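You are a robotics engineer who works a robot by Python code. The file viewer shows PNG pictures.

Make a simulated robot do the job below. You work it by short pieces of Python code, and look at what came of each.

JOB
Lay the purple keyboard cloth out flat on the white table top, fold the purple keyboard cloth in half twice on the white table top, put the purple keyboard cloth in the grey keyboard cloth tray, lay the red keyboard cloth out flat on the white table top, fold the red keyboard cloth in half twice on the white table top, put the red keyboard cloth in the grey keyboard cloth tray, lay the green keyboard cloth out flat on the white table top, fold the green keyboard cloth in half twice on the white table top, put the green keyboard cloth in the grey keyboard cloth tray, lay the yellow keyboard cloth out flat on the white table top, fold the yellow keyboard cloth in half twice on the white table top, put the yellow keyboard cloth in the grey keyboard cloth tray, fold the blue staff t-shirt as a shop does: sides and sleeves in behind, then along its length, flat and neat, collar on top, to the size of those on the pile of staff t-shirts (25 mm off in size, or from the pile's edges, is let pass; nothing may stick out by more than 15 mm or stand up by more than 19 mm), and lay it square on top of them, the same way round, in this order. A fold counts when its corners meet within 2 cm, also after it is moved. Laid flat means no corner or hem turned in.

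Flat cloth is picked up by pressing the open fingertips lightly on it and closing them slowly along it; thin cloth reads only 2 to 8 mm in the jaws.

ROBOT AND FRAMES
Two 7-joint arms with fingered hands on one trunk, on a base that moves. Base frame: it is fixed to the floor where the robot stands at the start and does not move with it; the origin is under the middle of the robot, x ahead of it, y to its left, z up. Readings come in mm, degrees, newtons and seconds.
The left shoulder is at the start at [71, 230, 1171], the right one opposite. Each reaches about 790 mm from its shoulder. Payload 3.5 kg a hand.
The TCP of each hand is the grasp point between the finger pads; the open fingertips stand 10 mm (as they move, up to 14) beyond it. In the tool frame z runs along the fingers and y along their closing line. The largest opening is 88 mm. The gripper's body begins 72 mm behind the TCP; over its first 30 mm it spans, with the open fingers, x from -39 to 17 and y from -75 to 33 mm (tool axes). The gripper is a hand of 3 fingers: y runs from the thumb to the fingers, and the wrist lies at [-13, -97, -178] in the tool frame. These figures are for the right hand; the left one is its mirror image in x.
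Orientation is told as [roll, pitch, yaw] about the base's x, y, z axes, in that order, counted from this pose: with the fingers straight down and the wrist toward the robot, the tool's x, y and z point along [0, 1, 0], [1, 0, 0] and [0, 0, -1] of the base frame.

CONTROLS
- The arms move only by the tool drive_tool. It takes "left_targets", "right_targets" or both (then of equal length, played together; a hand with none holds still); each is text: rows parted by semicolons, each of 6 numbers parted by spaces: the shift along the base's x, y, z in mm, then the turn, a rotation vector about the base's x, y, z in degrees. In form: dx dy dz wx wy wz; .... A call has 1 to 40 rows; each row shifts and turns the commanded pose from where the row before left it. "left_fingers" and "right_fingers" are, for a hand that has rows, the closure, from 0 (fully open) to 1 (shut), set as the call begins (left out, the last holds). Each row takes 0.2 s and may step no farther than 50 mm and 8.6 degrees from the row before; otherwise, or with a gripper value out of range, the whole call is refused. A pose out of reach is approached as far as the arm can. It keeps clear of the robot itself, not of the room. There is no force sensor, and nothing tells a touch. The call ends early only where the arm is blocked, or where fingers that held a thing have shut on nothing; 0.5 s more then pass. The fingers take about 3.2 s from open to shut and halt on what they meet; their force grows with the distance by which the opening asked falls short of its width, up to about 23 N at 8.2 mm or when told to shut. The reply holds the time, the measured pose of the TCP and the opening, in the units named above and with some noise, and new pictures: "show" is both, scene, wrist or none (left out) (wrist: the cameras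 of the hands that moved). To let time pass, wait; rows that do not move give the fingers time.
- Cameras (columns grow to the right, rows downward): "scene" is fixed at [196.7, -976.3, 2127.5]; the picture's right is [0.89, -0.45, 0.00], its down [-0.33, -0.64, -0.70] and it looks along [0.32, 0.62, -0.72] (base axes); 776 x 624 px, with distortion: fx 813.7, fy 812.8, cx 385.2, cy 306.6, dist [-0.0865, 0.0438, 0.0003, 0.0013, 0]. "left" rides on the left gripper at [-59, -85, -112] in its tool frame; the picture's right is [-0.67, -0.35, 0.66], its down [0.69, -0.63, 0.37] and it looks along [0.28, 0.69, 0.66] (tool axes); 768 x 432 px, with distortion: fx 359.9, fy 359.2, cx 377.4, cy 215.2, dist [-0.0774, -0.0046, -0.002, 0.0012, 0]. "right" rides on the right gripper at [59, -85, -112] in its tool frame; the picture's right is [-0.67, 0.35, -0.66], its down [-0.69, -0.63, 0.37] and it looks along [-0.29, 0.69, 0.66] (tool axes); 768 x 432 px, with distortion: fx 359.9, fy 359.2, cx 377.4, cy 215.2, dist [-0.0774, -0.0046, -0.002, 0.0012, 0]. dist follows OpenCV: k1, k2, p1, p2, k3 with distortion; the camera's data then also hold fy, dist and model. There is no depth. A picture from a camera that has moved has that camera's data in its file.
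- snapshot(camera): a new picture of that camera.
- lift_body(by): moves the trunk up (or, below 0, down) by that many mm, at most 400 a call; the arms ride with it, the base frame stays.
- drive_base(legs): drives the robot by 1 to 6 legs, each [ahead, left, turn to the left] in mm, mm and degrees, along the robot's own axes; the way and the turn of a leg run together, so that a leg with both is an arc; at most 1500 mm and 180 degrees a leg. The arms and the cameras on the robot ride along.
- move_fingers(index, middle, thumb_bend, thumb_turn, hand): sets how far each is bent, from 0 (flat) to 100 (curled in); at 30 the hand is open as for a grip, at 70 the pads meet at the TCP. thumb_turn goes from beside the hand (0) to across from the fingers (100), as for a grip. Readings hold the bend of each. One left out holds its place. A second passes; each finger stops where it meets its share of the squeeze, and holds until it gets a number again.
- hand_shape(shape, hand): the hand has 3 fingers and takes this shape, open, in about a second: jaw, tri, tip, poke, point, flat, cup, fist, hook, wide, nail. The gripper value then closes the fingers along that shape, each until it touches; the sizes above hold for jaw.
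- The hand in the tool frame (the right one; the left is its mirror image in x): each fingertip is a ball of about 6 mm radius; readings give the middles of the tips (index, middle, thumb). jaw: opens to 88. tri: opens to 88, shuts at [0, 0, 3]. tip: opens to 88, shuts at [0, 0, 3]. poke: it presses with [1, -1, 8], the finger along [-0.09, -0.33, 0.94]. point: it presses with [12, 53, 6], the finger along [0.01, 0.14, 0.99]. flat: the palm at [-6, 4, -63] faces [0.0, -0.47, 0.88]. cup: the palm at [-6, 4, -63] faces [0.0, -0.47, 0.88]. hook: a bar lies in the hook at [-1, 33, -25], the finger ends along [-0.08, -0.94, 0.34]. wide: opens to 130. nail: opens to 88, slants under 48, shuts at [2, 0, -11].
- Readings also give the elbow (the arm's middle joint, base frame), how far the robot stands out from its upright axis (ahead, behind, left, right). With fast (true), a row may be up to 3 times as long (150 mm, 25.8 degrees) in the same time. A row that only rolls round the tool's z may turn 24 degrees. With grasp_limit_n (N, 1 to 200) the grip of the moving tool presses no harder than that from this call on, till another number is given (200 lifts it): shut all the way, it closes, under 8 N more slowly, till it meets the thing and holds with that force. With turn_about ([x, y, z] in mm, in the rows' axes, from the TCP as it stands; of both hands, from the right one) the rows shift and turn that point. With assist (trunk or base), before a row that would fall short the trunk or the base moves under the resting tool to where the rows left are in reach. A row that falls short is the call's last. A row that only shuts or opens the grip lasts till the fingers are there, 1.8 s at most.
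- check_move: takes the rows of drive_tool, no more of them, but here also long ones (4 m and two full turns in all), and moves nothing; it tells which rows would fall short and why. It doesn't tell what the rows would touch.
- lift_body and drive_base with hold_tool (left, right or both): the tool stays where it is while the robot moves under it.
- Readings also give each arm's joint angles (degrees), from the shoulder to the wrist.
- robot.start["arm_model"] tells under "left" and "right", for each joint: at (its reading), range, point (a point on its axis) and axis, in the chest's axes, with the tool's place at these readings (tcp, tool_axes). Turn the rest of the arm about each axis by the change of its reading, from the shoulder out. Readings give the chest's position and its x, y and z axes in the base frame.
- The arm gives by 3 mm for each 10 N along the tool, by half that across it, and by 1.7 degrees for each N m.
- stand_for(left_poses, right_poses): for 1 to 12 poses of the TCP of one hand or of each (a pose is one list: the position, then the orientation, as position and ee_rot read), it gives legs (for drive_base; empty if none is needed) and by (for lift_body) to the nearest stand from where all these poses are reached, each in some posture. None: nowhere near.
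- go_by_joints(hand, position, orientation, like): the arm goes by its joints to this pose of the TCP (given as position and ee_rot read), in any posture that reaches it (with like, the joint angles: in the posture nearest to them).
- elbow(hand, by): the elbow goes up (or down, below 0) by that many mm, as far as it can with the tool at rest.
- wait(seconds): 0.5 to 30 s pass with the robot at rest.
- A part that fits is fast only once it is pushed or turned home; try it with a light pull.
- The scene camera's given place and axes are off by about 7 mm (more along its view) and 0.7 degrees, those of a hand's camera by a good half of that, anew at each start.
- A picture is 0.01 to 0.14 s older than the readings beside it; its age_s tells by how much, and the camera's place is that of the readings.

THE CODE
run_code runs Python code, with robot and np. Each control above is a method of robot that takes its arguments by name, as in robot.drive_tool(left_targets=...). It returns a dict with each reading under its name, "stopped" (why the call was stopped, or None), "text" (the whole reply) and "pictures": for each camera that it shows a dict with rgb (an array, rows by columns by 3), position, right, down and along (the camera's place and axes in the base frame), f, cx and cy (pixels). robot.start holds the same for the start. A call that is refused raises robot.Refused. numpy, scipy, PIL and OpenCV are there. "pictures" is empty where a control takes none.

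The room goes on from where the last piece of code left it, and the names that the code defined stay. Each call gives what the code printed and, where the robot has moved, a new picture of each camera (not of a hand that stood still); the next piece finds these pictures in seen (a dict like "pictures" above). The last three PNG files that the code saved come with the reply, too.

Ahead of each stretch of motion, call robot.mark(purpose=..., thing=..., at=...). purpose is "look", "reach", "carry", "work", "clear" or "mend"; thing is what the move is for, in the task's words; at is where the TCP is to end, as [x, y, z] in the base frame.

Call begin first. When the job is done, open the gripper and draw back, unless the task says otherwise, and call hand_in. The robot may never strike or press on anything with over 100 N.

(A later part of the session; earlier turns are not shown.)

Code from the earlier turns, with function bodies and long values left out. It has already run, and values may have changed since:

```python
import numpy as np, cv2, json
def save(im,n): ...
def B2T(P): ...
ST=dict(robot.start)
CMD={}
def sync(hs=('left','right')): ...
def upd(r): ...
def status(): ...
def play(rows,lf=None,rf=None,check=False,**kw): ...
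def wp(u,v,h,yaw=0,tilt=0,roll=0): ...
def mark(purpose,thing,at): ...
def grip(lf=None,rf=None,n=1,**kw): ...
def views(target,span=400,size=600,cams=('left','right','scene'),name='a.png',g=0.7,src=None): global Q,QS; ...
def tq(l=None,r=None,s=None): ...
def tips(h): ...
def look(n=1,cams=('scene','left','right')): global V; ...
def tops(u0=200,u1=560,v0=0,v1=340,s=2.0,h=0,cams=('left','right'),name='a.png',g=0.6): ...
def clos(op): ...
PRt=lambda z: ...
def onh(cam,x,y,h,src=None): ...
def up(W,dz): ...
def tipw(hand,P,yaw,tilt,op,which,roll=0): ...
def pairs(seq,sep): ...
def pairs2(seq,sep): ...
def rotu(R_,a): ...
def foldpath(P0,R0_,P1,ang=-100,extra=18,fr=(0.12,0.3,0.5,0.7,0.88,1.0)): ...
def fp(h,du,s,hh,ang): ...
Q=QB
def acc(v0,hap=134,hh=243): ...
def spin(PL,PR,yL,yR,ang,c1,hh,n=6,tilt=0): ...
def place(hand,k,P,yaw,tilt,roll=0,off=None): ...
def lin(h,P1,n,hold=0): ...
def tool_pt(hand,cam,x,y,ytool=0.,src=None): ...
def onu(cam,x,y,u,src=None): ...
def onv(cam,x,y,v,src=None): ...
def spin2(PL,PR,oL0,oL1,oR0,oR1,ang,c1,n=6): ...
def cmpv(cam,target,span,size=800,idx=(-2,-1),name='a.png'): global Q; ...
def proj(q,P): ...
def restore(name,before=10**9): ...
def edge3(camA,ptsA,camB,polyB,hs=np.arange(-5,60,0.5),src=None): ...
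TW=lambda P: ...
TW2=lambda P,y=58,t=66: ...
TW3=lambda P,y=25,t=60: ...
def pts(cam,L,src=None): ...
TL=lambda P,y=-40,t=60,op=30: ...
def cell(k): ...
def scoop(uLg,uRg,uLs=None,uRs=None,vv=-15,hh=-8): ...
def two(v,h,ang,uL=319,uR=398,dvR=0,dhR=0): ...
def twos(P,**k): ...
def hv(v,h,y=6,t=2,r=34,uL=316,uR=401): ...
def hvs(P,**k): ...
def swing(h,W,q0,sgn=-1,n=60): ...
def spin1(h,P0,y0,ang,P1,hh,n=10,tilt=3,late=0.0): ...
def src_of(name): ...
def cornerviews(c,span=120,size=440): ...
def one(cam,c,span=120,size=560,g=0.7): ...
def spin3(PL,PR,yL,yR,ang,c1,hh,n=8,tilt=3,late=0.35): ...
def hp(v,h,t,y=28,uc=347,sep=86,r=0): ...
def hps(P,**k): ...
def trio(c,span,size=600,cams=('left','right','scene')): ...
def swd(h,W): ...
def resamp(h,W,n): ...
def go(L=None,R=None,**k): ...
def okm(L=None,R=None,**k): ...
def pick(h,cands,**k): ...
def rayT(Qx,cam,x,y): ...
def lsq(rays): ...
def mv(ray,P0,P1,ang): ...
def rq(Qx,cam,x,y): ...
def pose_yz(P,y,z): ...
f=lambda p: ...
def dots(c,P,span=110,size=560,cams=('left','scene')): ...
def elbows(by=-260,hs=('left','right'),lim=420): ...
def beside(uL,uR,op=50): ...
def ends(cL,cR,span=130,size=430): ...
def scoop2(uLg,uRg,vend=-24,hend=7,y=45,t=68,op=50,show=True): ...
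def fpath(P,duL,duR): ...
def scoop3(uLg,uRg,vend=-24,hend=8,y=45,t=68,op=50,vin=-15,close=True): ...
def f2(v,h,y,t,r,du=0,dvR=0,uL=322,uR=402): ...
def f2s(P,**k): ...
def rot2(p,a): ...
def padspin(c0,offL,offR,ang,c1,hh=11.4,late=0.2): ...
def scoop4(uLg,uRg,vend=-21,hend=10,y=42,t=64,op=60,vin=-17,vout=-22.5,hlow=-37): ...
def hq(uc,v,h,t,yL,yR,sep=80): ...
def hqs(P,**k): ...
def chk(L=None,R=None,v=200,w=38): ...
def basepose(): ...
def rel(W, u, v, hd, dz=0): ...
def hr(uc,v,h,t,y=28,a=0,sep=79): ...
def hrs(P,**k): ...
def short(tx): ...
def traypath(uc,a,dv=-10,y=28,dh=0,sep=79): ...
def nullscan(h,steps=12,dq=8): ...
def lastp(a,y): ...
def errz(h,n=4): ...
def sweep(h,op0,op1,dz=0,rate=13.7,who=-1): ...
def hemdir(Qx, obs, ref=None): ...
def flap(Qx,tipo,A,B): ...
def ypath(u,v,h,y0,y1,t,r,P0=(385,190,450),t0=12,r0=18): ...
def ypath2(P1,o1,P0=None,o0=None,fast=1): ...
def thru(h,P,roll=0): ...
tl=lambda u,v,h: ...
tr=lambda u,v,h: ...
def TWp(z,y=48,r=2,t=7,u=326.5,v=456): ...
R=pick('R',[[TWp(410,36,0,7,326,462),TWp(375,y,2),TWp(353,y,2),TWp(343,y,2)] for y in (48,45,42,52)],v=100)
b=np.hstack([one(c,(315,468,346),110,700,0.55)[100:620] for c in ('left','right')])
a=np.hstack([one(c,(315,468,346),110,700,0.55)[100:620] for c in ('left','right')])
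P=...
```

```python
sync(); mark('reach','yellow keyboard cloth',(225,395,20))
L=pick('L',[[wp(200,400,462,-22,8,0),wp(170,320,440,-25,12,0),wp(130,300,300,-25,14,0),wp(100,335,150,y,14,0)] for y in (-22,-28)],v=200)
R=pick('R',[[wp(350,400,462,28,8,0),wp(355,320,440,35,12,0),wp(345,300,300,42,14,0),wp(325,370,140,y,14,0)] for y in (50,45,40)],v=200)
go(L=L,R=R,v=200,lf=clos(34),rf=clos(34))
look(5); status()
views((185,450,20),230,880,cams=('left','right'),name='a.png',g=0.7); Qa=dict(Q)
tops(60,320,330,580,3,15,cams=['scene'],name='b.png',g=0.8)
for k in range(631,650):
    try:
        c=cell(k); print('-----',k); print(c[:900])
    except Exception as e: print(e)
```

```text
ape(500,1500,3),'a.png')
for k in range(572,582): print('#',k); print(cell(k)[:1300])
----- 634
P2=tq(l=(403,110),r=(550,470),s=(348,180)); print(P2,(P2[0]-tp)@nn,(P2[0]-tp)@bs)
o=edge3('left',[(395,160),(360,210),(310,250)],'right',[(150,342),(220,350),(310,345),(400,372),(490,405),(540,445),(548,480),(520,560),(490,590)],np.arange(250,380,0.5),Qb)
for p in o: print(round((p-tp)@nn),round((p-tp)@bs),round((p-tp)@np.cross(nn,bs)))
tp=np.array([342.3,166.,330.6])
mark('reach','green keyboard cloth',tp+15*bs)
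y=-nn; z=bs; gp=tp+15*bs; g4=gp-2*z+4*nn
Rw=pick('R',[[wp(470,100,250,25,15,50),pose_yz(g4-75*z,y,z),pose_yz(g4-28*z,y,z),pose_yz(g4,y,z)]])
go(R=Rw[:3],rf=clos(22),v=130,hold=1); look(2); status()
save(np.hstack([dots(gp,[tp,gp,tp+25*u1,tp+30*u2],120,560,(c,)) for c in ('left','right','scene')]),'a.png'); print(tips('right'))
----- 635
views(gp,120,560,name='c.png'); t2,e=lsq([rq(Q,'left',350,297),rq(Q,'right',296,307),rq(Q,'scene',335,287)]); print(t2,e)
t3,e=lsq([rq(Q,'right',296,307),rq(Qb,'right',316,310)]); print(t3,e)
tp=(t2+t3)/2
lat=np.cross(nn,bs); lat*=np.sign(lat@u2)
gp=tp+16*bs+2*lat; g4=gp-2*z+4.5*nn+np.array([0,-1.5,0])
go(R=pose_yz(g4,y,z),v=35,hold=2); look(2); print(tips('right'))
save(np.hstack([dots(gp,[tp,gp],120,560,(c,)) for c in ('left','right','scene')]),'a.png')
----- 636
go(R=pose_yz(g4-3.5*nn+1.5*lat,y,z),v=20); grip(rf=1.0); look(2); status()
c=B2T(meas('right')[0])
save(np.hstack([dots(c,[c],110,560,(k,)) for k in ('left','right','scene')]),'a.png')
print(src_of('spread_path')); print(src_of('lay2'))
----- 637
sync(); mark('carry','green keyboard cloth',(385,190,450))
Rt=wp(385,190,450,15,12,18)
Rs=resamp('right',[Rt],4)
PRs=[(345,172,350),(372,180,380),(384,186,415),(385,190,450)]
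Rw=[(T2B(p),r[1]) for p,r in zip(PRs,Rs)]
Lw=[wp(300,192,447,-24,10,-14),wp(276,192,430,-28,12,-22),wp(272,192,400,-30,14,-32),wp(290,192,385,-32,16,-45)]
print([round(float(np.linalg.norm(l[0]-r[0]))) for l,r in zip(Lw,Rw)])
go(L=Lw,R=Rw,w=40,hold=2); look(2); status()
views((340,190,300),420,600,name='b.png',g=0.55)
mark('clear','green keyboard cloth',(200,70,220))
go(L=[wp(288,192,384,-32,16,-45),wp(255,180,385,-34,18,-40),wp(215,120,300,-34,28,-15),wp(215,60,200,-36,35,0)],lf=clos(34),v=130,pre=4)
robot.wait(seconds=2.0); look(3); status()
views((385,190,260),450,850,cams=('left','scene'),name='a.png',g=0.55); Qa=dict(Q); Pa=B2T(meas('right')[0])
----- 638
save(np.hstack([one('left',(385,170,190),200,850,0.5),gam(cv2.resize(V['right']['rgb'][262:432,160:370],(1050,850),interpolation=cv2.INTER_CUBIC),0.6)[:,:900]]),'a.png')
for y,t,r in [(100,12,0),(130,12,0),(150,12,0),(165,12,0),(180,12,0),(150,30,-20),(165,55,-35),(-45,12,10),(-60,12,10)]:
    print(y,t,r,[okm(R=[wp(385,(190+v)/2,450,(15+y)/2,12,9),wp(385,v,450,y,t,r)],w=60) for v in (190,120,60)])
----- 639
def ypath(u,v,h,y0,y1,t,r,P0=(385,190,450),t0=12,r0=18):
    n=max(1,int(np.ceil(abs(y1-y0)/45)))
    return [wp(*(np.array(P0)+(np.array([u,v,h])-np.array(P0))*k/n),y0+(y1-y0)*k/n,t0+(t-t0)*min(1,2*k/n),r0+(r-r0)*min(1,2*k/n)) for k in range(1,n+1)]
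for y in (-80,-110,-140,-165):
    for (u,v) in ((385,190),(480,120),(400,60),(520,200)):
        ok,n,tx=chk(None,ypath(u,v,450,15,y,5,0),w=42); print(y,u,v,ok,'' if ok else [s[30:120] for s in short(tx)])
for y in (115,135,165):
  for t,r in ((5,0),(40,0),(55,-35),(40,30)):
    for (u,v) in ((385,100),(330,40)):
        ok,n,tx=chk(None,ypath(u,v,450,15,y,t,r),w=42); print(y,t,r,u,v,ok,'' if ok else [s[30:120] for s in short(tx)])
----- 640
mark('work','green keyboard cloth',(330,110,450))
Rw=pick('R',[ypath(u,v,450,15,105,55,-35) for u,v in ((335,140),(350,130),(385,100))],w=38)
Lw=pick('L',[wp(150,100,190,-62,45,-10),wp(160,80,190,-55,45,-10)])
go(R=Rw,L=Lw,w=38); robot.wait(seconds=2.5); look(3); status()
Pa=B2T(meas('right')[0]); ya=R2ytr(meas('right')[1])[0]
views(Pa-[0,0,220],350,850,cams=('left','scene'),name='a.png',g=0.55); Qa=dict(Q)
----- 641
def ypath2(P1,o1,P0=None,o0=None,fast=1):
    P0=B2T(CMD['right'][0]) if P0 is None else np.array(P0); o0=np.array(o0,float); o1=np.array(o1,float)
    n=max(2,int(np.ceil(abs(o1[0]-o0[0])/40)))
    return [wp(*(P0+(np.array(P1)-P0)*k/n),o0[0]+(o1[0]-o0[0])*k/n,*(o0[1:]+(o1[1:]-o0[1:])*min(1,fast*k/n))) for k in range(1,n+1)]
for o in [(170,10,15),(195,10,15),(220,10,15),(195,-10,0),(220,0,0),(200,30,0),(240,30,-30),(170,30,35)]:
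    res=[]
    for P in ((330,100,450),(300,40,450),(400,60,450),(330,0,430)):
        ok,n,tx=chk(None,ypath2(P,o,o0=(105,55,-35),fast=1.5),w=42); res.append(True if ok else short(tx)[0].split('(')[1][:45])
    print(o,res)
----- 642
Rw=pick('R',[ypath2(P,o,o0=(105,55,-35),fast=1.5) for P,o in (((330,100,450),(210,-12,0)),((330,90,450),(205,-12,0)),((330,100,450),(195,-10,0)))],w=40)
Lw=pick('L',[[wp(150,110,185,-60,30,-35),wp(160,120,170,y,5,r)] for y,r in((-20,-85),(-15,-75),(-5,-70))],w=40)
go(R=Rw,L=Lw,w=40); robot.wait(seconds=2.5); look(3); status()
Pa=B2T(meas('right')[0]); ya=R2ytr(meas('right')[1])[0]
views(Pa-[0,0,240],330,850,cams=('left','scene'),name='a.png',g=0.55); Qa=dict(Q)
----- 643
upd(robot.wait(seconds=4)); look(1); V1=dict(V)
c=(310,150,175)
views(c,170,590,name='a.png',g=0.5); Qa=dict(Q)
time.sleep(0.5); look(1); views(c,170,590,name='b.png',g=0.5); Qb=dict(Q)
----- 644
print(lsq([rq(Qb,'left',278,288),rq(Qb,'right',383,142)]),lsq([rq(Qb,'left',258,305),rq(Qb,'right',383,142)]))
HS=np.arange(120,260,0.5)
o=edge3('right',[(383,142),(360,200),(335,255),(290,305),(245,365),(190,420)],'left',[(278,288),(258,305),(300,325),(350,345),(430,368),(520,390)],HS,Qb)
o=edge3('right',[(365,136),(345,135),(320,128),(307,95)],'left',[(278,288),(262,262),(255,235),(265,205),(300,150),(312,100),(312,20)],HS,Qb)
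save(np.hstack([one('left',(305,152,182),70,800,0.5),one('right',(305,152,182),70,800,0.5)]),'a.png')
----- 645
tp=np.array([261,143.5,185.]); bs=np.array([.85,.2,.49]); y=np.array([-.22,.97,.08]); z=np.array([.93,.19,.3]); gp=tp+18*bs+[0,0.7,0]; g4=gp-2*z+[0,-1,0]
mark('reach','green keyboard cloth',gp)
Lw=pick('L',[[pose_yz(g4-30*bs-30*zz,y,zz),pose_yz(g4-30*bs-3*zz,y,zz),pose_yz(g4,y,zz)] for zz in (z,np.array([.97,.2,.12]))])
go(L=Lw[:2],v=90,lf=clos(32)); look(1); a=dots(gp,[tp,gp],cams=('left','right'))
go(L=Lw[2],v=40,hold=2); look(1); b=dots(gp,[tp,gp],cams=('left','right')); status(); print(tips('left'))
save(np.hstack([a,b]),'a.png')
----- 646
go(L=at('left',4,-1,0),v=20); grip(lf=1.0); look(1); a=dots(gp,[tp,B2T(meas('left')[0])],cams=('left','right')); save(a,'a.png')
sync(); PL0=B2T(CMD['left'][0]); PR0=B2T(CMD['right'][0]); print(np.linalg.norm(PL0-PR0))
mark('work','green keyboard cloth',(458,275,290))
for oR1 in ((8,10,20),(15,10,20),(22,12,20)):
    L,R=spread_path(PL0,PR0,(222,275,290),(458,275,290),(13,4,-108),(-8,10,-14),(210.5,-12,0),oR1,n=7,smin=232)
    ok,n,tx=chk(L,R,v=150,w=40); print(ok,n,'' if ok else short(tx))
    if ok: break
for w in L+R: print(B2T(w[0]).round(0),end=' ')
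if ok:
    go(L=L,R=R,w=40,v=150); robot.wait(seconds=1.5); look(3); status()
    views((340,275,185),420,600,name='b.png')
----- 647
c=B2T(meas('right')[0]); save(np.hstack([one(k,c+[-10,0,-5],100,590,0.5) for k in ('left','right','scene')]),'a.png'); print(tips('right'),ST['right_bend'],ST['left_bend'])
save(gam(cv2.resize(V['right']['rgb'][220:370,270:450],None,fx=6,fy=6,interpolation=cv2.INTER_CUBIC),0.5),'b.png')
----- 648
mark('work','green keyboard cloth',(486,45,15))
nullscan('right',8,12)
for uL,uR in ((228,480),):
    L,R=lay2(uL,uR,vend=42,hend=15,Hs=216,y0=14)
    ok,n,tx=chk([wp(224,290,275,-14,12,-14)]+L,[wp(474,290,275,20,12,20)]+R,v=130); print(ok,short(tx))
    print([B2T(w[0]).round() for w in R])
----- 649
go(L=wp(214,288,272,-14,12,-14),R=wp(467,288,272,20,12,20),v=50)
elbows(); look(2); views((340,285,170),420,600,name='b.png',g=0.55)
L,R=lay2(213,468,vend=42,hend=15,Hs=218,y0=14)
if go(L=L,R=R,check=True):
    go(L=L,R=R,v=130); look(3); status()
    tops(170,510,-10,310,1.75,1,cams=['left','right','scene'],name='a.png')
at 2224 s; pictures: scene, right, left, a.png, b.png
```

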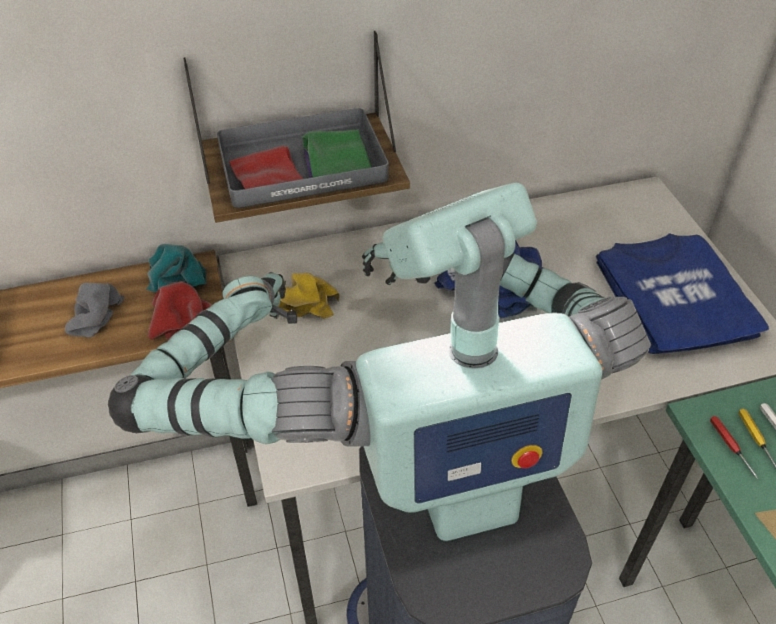

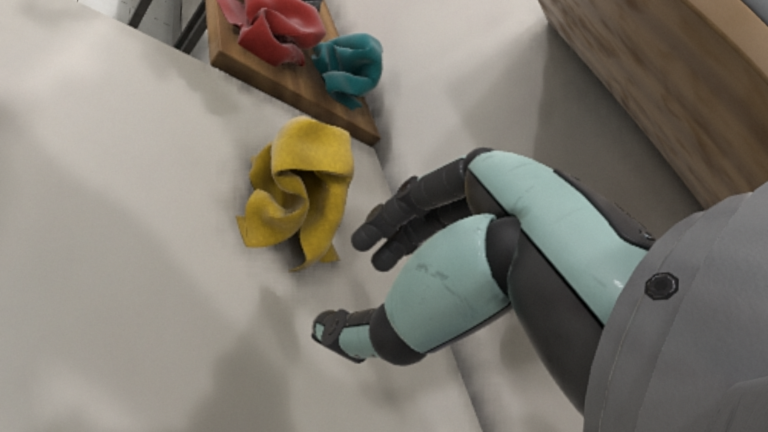

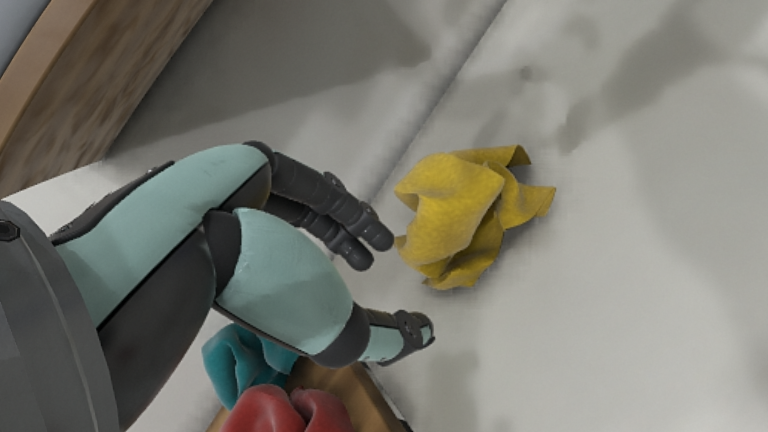

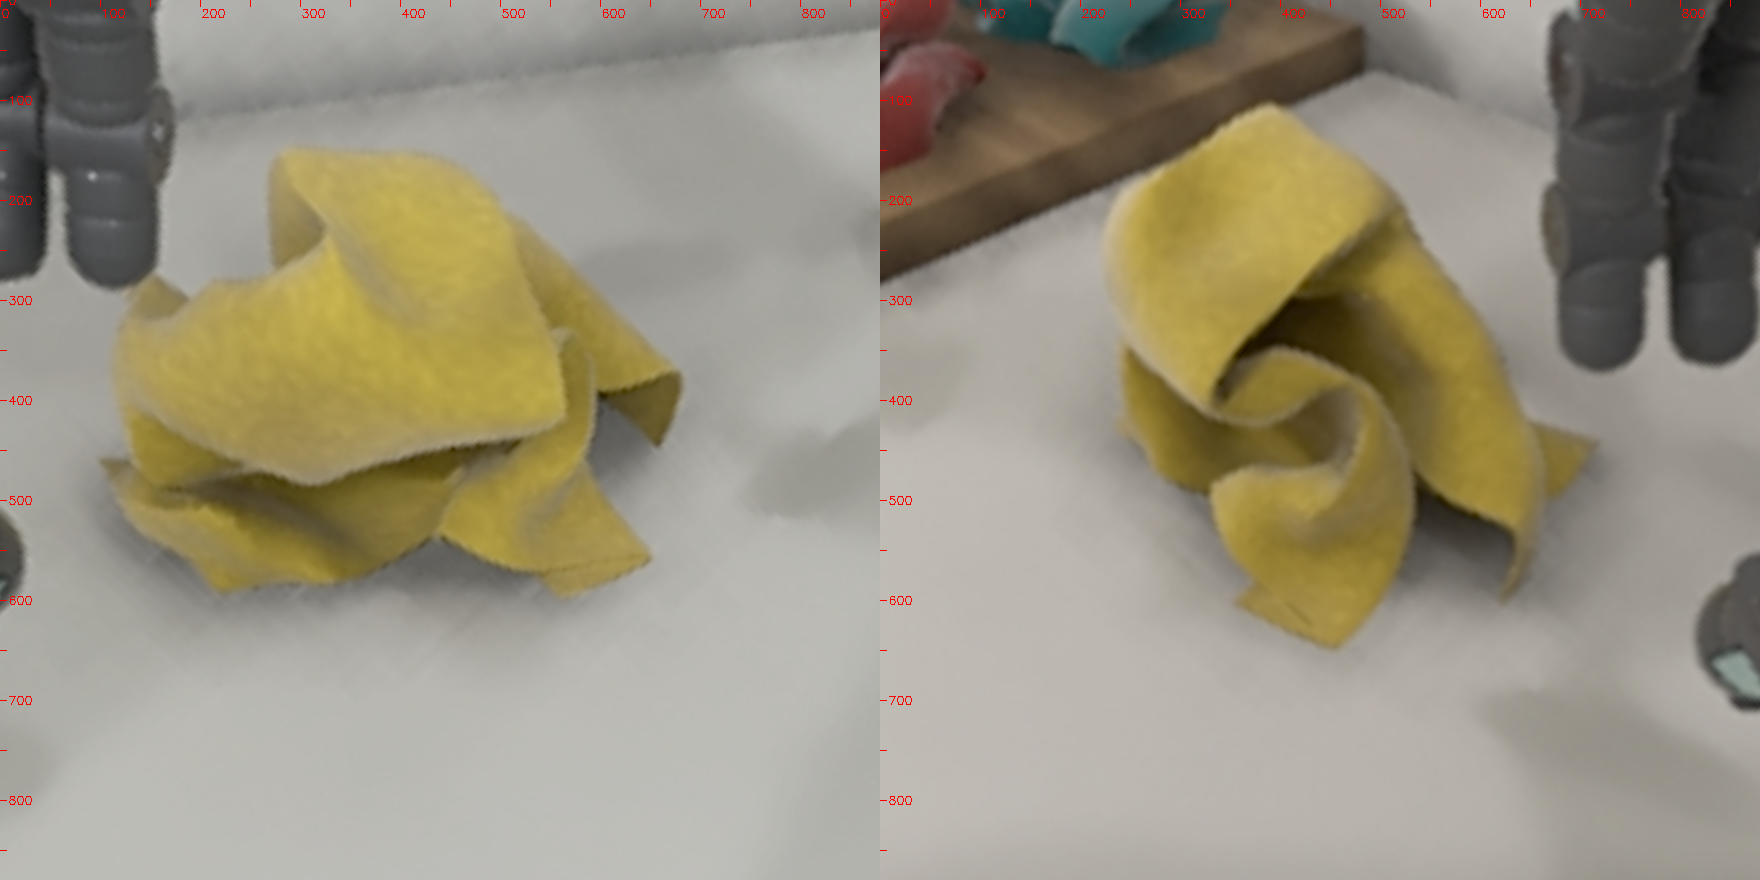

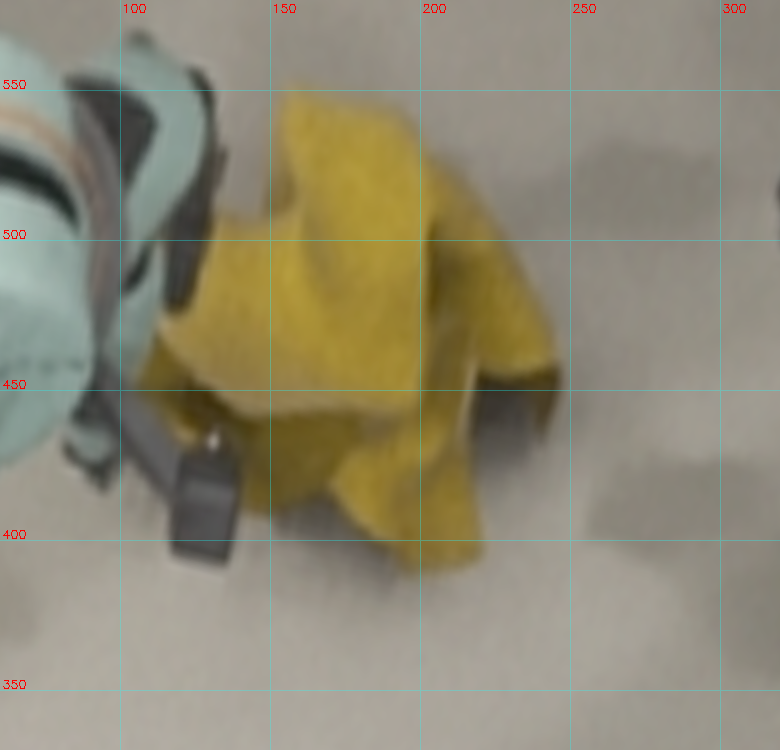

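```python
print('tip',tq(l=(660,445),r=(625,603)),'top',tq(l=(680,375),r=(638,528)),'front corner',tq(l=(560,597),r=(355,603)),'fold',tq(l=(650,560),r=(455,648)))
print(onh('right',720,442,1,Q),onh('right',668,497,1,Q),onh('right',650,422,1,Q),onh('left',600,397,1,Q),onh('right',648,575,1,Q))
o=edge3('left',[(675,373),(650,380),(625,386),(600,391)],'right',[(640,535),(620,520),(590,508),(560,495),(535,470)],np.arange(0,50,0.5),Q)
views((235,455,12),100,850,cams=('left','right'),name='a.png',g=0.6)
print(src_of('pose_yz')); print(src_of('flap')); print(src_of('dots')); print(src_of('spread_path')); print(src_of('lay2')); print(src_of('grip'))
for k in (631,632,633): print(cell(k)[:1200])
```

```text
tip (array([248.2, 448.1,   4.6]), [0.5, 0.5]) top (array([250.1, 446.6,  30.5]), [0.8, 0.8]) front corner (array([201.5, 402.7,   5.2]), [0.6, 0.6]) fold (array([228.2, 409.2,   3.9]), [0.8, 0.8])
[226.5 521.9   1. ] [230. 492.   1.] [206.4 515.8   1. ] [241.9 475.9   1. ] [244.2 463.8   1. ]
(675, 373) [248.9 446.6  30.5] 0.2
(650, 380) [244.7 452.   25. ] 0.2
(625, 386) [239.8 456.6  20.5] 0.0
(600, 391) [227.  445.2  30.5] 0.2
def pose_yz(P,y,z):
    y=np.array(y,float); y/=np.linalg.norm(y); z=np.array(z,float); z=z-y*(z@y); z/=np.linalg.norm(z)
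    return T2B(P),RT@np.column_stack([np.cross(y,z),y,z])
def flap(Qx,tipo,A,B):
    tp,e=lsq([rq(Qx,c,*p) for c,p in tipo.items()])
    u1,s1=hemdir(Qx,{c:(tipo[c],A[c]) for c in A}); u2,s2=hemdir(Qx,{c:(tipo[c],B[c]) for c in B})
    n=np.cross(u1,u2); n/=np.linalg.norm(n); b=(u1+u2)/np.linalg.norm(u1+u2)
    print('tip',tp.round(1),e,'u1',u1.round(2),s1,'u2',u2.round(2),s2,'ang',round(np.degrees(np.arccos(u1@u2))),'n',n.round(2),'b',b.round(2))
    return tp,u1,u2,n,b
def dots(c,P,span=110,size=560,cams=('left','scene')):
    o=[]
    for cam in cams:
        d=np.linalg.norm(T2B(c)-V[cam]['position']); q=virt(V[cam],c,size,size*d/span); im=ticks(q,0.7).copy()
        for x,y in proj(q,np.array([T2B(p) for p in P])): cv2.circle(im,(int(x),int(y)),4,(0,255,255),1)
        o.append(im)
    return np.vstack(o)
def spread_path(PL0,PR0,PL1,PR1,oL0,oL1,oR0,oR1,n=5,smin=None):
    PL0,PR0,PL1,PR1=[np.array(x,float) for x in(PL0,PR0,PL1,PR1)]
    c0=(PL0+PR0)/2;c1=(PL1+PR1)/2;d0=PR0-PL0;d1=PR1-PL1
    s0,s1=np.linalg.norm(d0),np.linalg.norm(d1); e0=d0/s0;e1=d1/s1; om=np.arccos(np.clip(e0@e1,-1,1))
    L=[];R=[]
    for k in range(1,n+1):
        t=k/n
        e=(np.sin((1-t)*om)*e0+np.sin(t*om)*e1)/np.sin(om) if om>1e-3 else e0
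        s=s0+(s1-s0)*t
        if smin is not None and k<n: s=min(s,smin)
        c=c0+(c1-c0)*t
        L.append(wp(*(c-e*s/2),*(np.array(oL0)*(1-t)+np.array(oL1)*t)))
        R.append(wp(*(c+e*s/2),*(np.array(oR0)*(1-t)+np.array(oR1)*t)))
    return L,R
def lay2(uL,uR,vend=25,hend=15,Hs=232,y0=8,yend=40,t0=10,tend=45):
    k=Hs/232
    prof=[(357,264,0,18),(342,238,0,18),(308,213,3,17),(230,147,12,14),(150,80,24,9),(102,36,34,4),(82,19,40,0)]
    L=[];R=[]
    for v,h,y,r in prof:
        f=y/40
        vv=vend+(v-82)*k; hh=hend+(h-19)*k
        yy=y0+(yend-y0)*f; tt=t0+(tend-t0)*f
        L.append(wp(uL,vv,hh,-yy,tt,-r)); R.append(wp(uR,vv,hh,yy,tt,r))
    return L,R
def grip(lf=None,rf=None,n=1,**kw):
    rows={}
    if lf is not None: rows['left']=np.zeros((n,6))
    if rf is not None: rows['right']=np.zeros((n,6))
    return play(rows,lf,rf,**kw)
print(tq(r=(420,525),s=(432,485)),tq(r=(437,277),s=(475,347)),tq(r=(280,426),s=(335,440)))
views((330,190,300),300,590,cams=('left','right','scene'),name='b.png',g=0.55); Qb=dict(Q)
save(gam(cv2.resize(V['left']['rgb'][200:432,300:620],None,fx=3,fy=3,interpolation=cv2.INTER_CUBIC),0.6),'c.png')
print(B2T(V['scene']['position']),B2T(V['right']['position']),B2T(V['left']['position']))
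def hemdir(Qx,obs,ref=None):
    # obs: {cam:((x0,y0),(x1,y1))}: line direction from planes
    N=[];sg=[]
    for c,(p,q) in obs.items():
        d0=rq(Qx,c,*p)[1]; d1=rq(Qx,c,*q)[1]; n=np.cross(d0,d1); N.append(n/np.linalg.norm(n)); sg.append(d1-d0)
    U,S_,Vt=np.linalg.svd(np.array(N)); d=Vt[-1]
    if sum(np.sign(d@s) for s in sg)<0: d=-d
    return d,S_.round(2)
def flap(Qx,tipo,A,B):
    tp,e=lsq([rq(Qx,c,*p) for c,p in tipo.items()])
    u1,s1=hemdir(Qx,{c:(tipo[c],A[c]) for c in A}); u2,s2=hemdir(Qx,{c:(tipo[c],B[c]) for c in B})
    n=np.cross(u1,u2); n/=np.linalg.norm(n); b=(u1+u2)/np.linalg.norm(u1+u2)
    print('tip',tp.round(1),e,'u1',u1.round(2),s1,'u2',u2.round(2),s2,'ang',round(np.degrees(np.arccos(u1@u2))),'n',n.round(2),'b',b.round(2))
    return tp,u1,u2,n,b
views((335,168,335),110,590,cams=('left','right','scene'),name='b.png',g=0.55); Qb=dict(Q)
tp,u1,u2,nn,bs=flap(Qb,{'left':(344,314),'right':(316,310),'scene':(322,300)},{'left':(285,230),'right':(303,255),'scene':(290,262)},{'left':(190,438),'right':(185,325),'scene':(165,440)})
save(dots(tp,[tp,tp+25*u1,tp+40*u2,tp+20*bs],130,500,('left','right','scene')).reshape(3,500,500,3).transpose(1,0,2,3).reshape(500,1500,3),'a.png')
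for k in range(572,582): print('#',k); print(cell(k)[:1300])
at 2224 s; pictures: a.png
```

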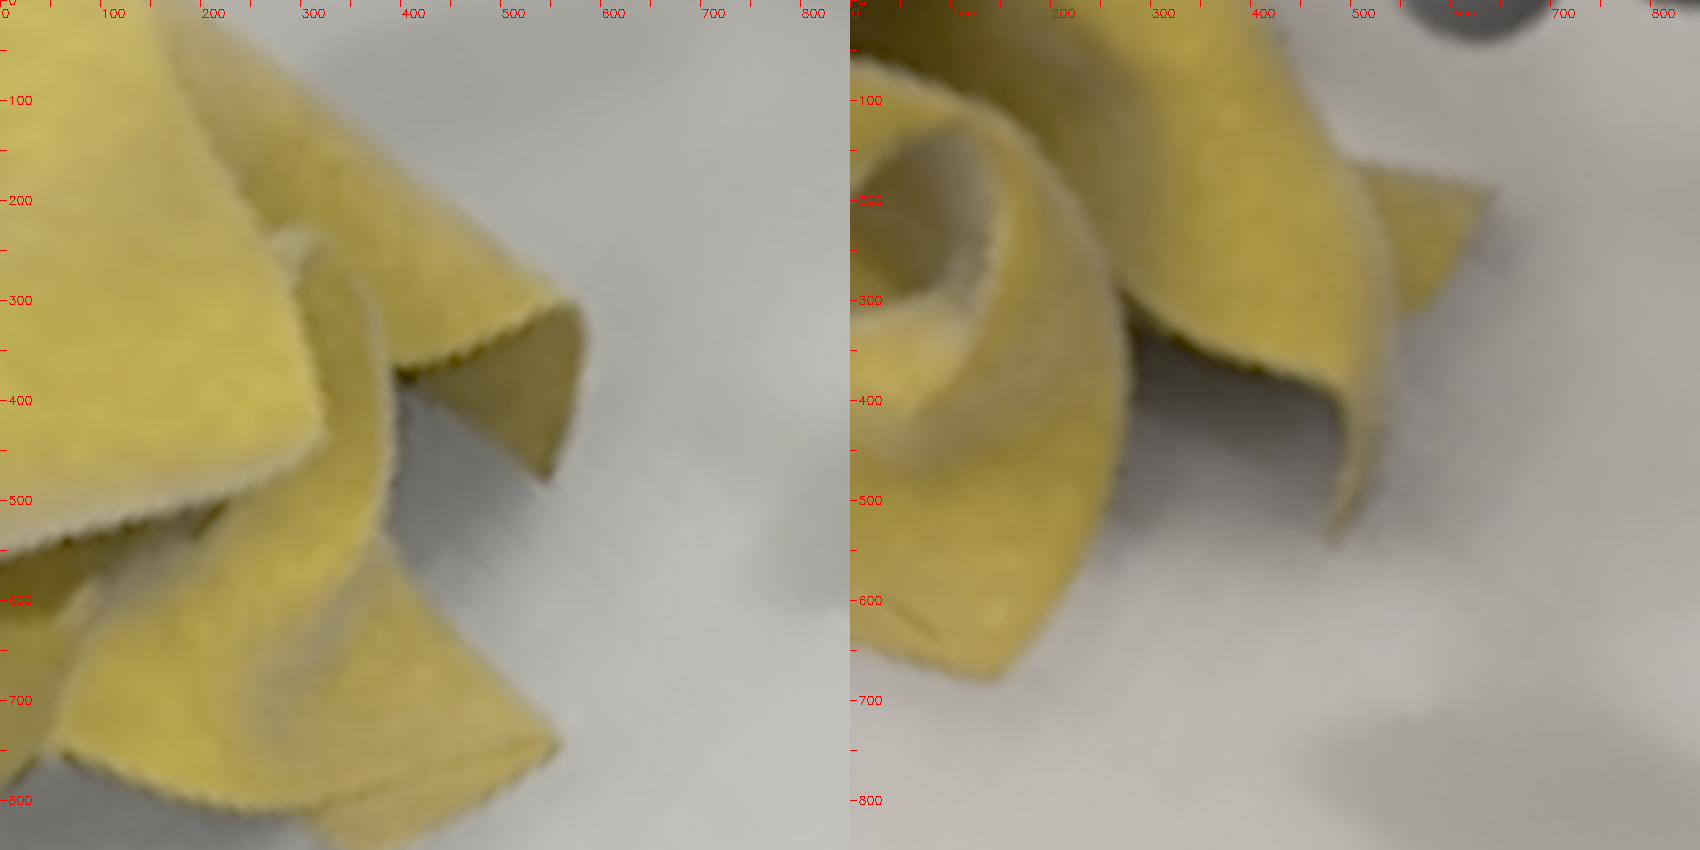

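```python
sync(); G=wp(199,418,13,-72,8,0); mark('reach','yellow keyboard cloth',G)
Lw=pick('L',[[wp(150,380,110,-50,11,0),up(G,48),G]],v=130)
Rw=pick('R',[[wp(380,310,170,48,16,0),wp(440,240,200,42,25,0)]],v=130)
go(L=Lw,R=Rw,lf=clos(52),v=130,hold=1)
look(1); a=trio((199,420,14),150,560)
grip(lf=1.0)
mark('carry','yellow keyboard cloth',(320,190,450))
go(L=[up(G,30),wp(205,385,85,-62,8,0)],v=90); look(1); b=trio((200,410,45),200,560)
save(np.vstack([a,b]),'b.png'); status()
```

```text
left T [205.2 384.2  85.4] ytr [-61.7   7.9  -0.1] open 0.0 err [ 0.2 -0.8  0.4] elbow [-72.5 107.4 307. ] q [ 59.  46. -61.  78. 105. -46. -20.]
right T [440.  239.4 200.5] ytr [42.2 24.7 -0.2] open 32.1 err [ 0.  -0.6  0.5] elbow [766.8 -37.  210. ] q [ 21.  47. -22. 135.  59. -66.  35.]
t 2233.0 base [ 324.7 -183.9] -0.1 chest [ 322.6 -182.2  411. ] bow 5.6 [-266.0, 188.0] stopped None
at 2233 s; pictures: scene, right, left, b.png
```

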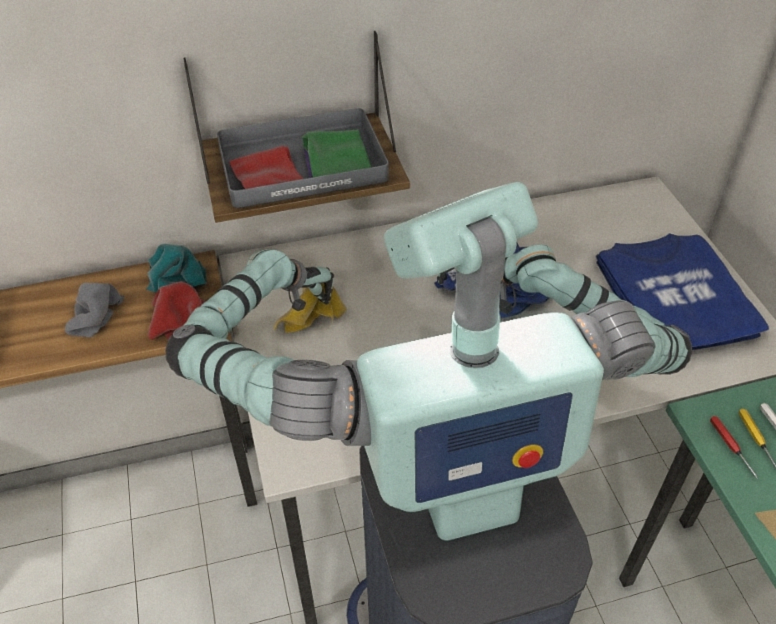

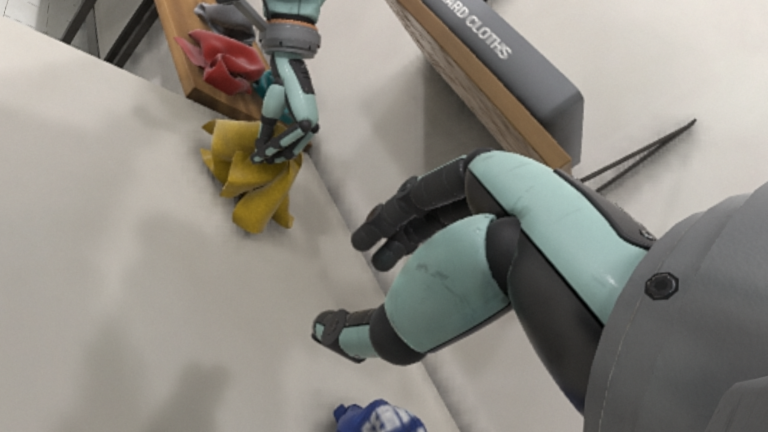

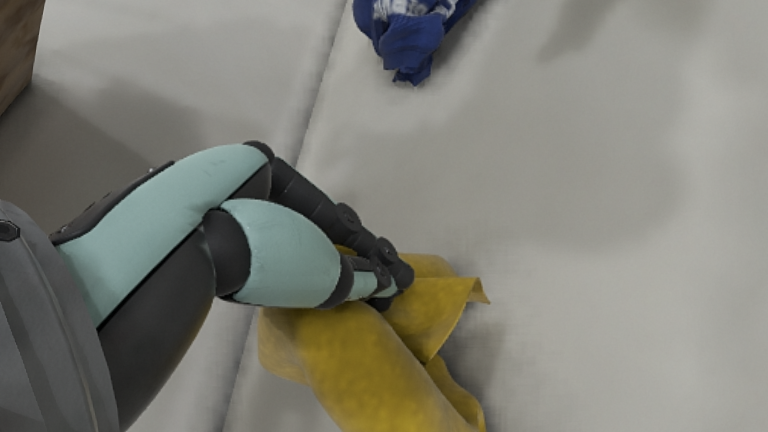

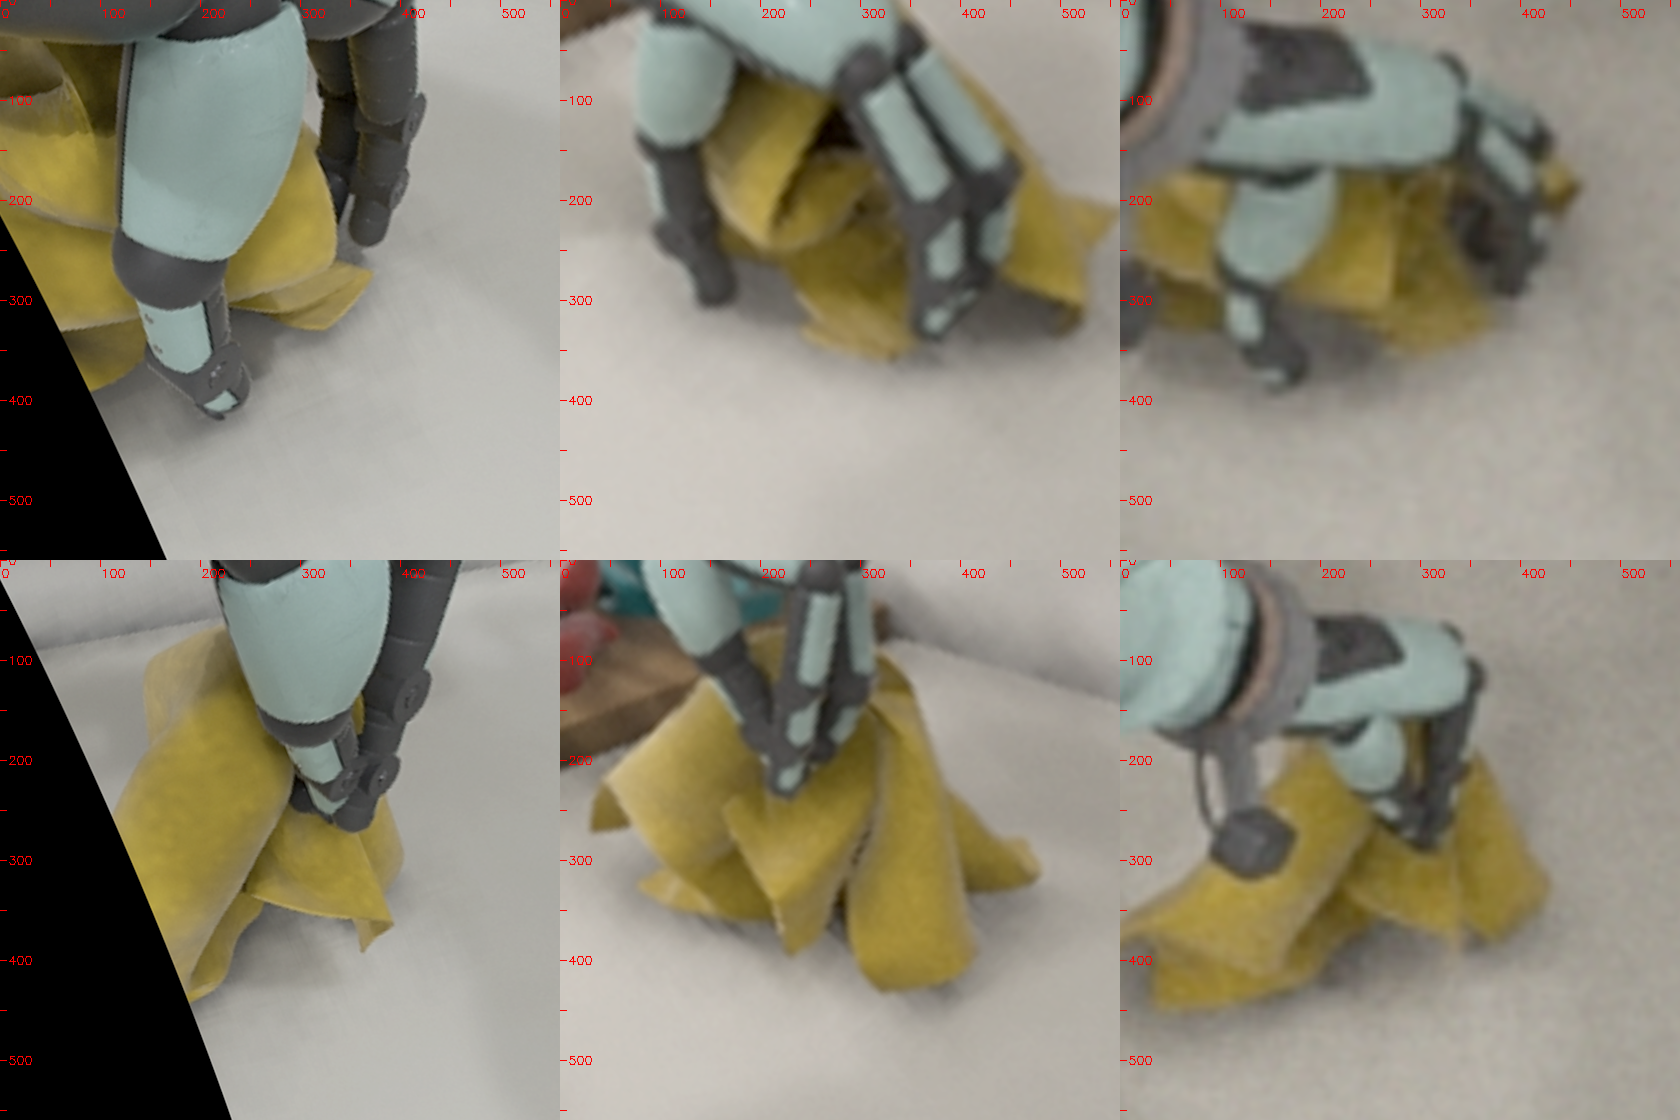

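```python
sync()
r=robot.drive_base(legs=[[-143,-11,0.1]]); upd(r); sync(); status()
Lw=pick('L',[[wp(225,215,200,-45,8,-5),wp(260,195,340,-30,8,-8),wp(320,190,450,y,10,-10)] for y in (-20,-30)])
go(L=Lw,R=wp(465,80,215,32,35,0),v=180)
robot.wait(seconds=2.5); look(3); status()
views((320,190,300),420,590,cams=('left','right','scene'),name='a.png',g=0.7); Qa=dict(Q)
```

```text
left T [213.8 240.8  85.9] ytr [-61.5   7.9  -0.2] open 0.0 err [0. 0. 0.] elbow [-61.9 -36.4 307. ] q [ 59.  46. -61.  78. 106. -46. -21.]
right T [449.5  97.1 200.6] ytr [42.4 24.7 -0.2] open 32.1 err [0. 0. 0.] elbow [ 777.8 -177.7  210. ] q [ 21.  47. -22. 135.  59. -66.  35.]
t 2235.2 base [ 337.1 -325.6] 0.1 chest [ 333.8 -325.4  411. ] bow 5.5 [-267.0, 188.0] stopped None
left T [320.1 191.  450.3] ytr [-20.2  10.   -9.8] open 0.0 err [0.1 1.  0.3] elbow [-24.2 -11.2 533. ] q [106.  53. -64. 102. 101. -81.  84.]
right T [465.2  80.3 214.9] ytr [31.9 34.8 -0. ] open 32.1 err [ 0.2  0.3 -0.1] elbow [ 757.3 -241.2  172. ] q [  8.  40. -17. 144.  40. -63.  38.]
t 2238.4 base [ 337.1 -325.4] 0.1 chest [ 333.9 -325.   411. ] bow 5.6 [-267.0, 188.0] stopped None
at 2241 s; pictures: scene, right, left, a.png
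```

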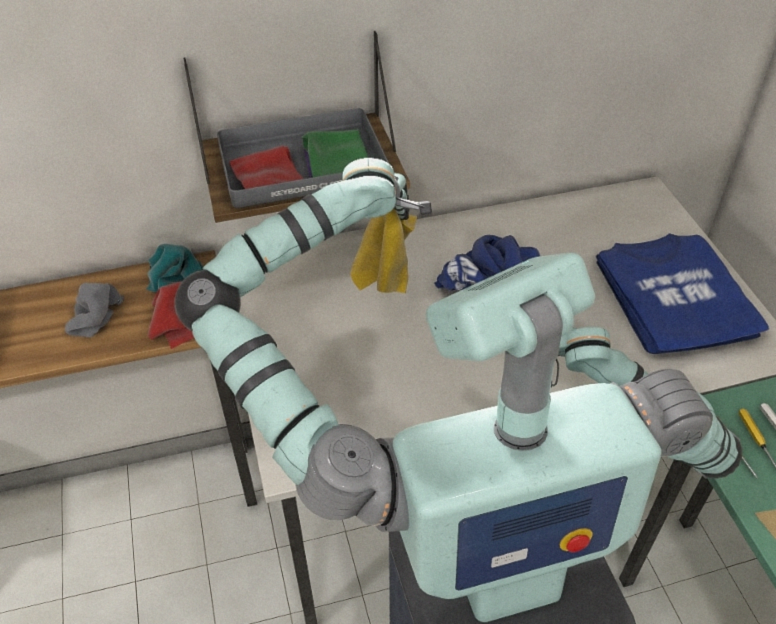

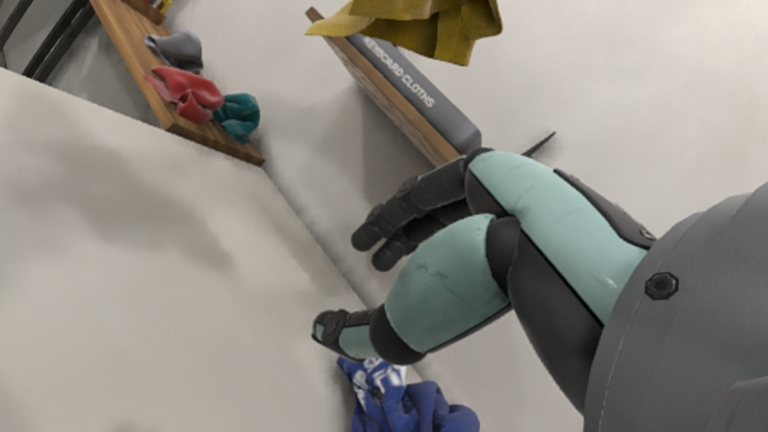

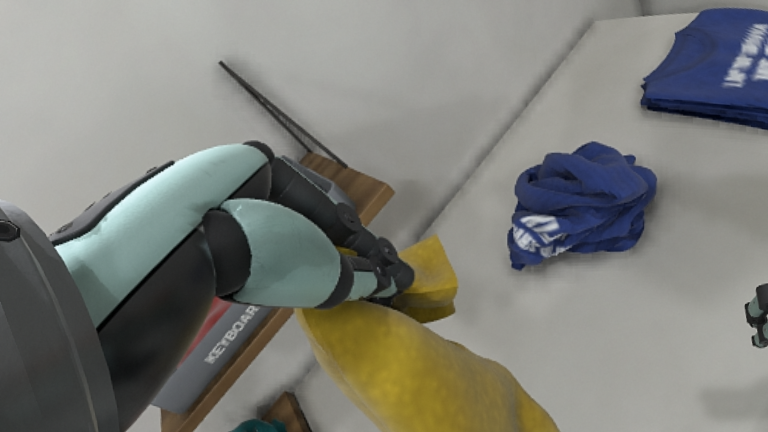

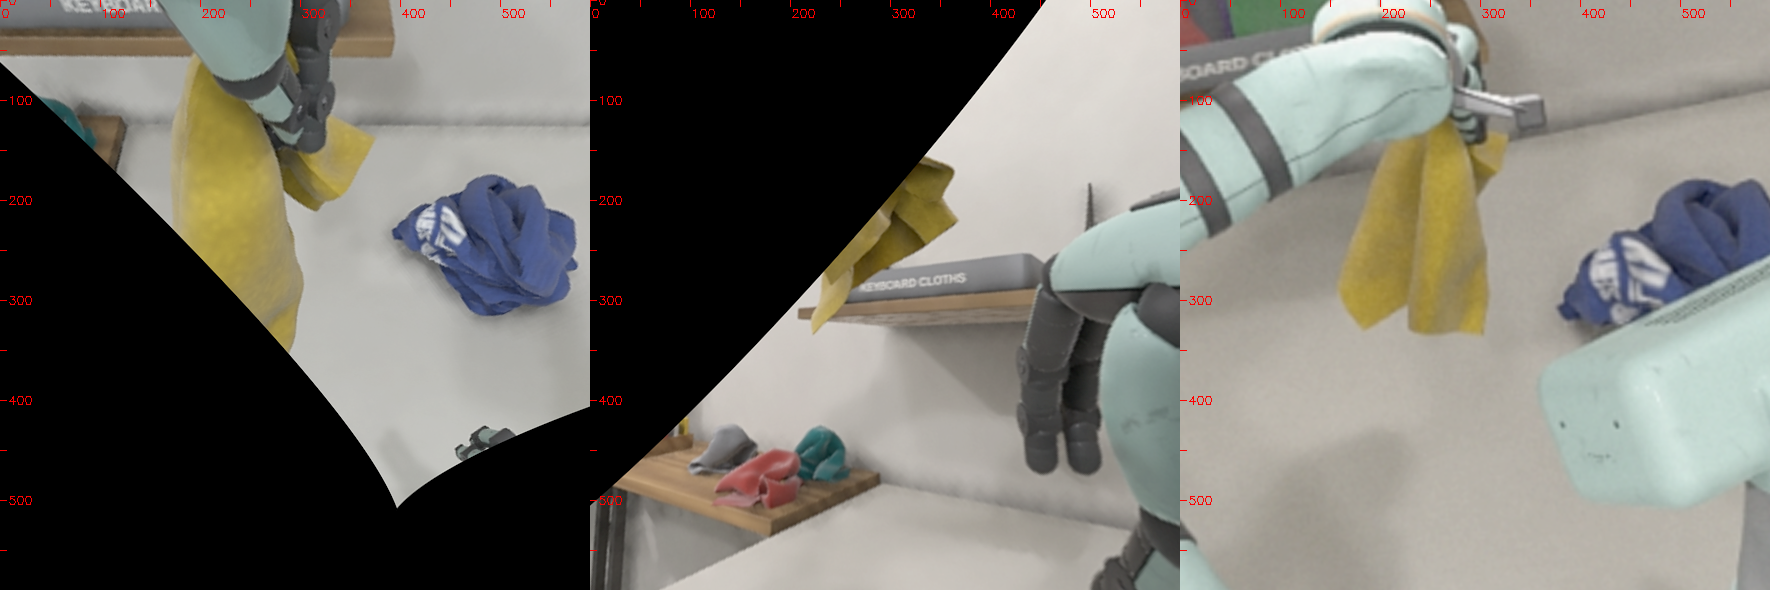

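```python
sync(); mark('reach','yellow keyboard cloth',(340,170,320))
Rw=pick('R',[[wp(475,95,300,28,22,45),wp(470,120,340,20,12,r)] for r in (80,70,60)])
go(R=Rw,v=150,w=42); look(3); status()
views((300,195,370),300,590,cams=('left','right','scene'),name='a.png',g=0.7); Qa=dict(Q)
```

```text
left T [320.8 190.4 450. ] ytr [-20.2  10.   -9.8] open 0.0 err [ 0.7 -0.6 -0.3] elbow [-25.2 -11.4 533. ] q [106.  53. -64. 102. 101. -81.  84.]
right T [470.1 119.4 340.4] ytr [19.9 12.  80. ] open 32.1 err [ 0.1 -0.6  0.4] elbow [ 786.4 -155.5  234. ] q [ 26.  49.  -8. 111. 135. -54.  35.]
t 2244.3 base [ 337.1 -325.4] 0.1 chest [ 334.5 -324.4  410.9] bow 5.6 [-267.0, 188.0] stopped None
at 2244 s; pictures: scene, right, a.png
```

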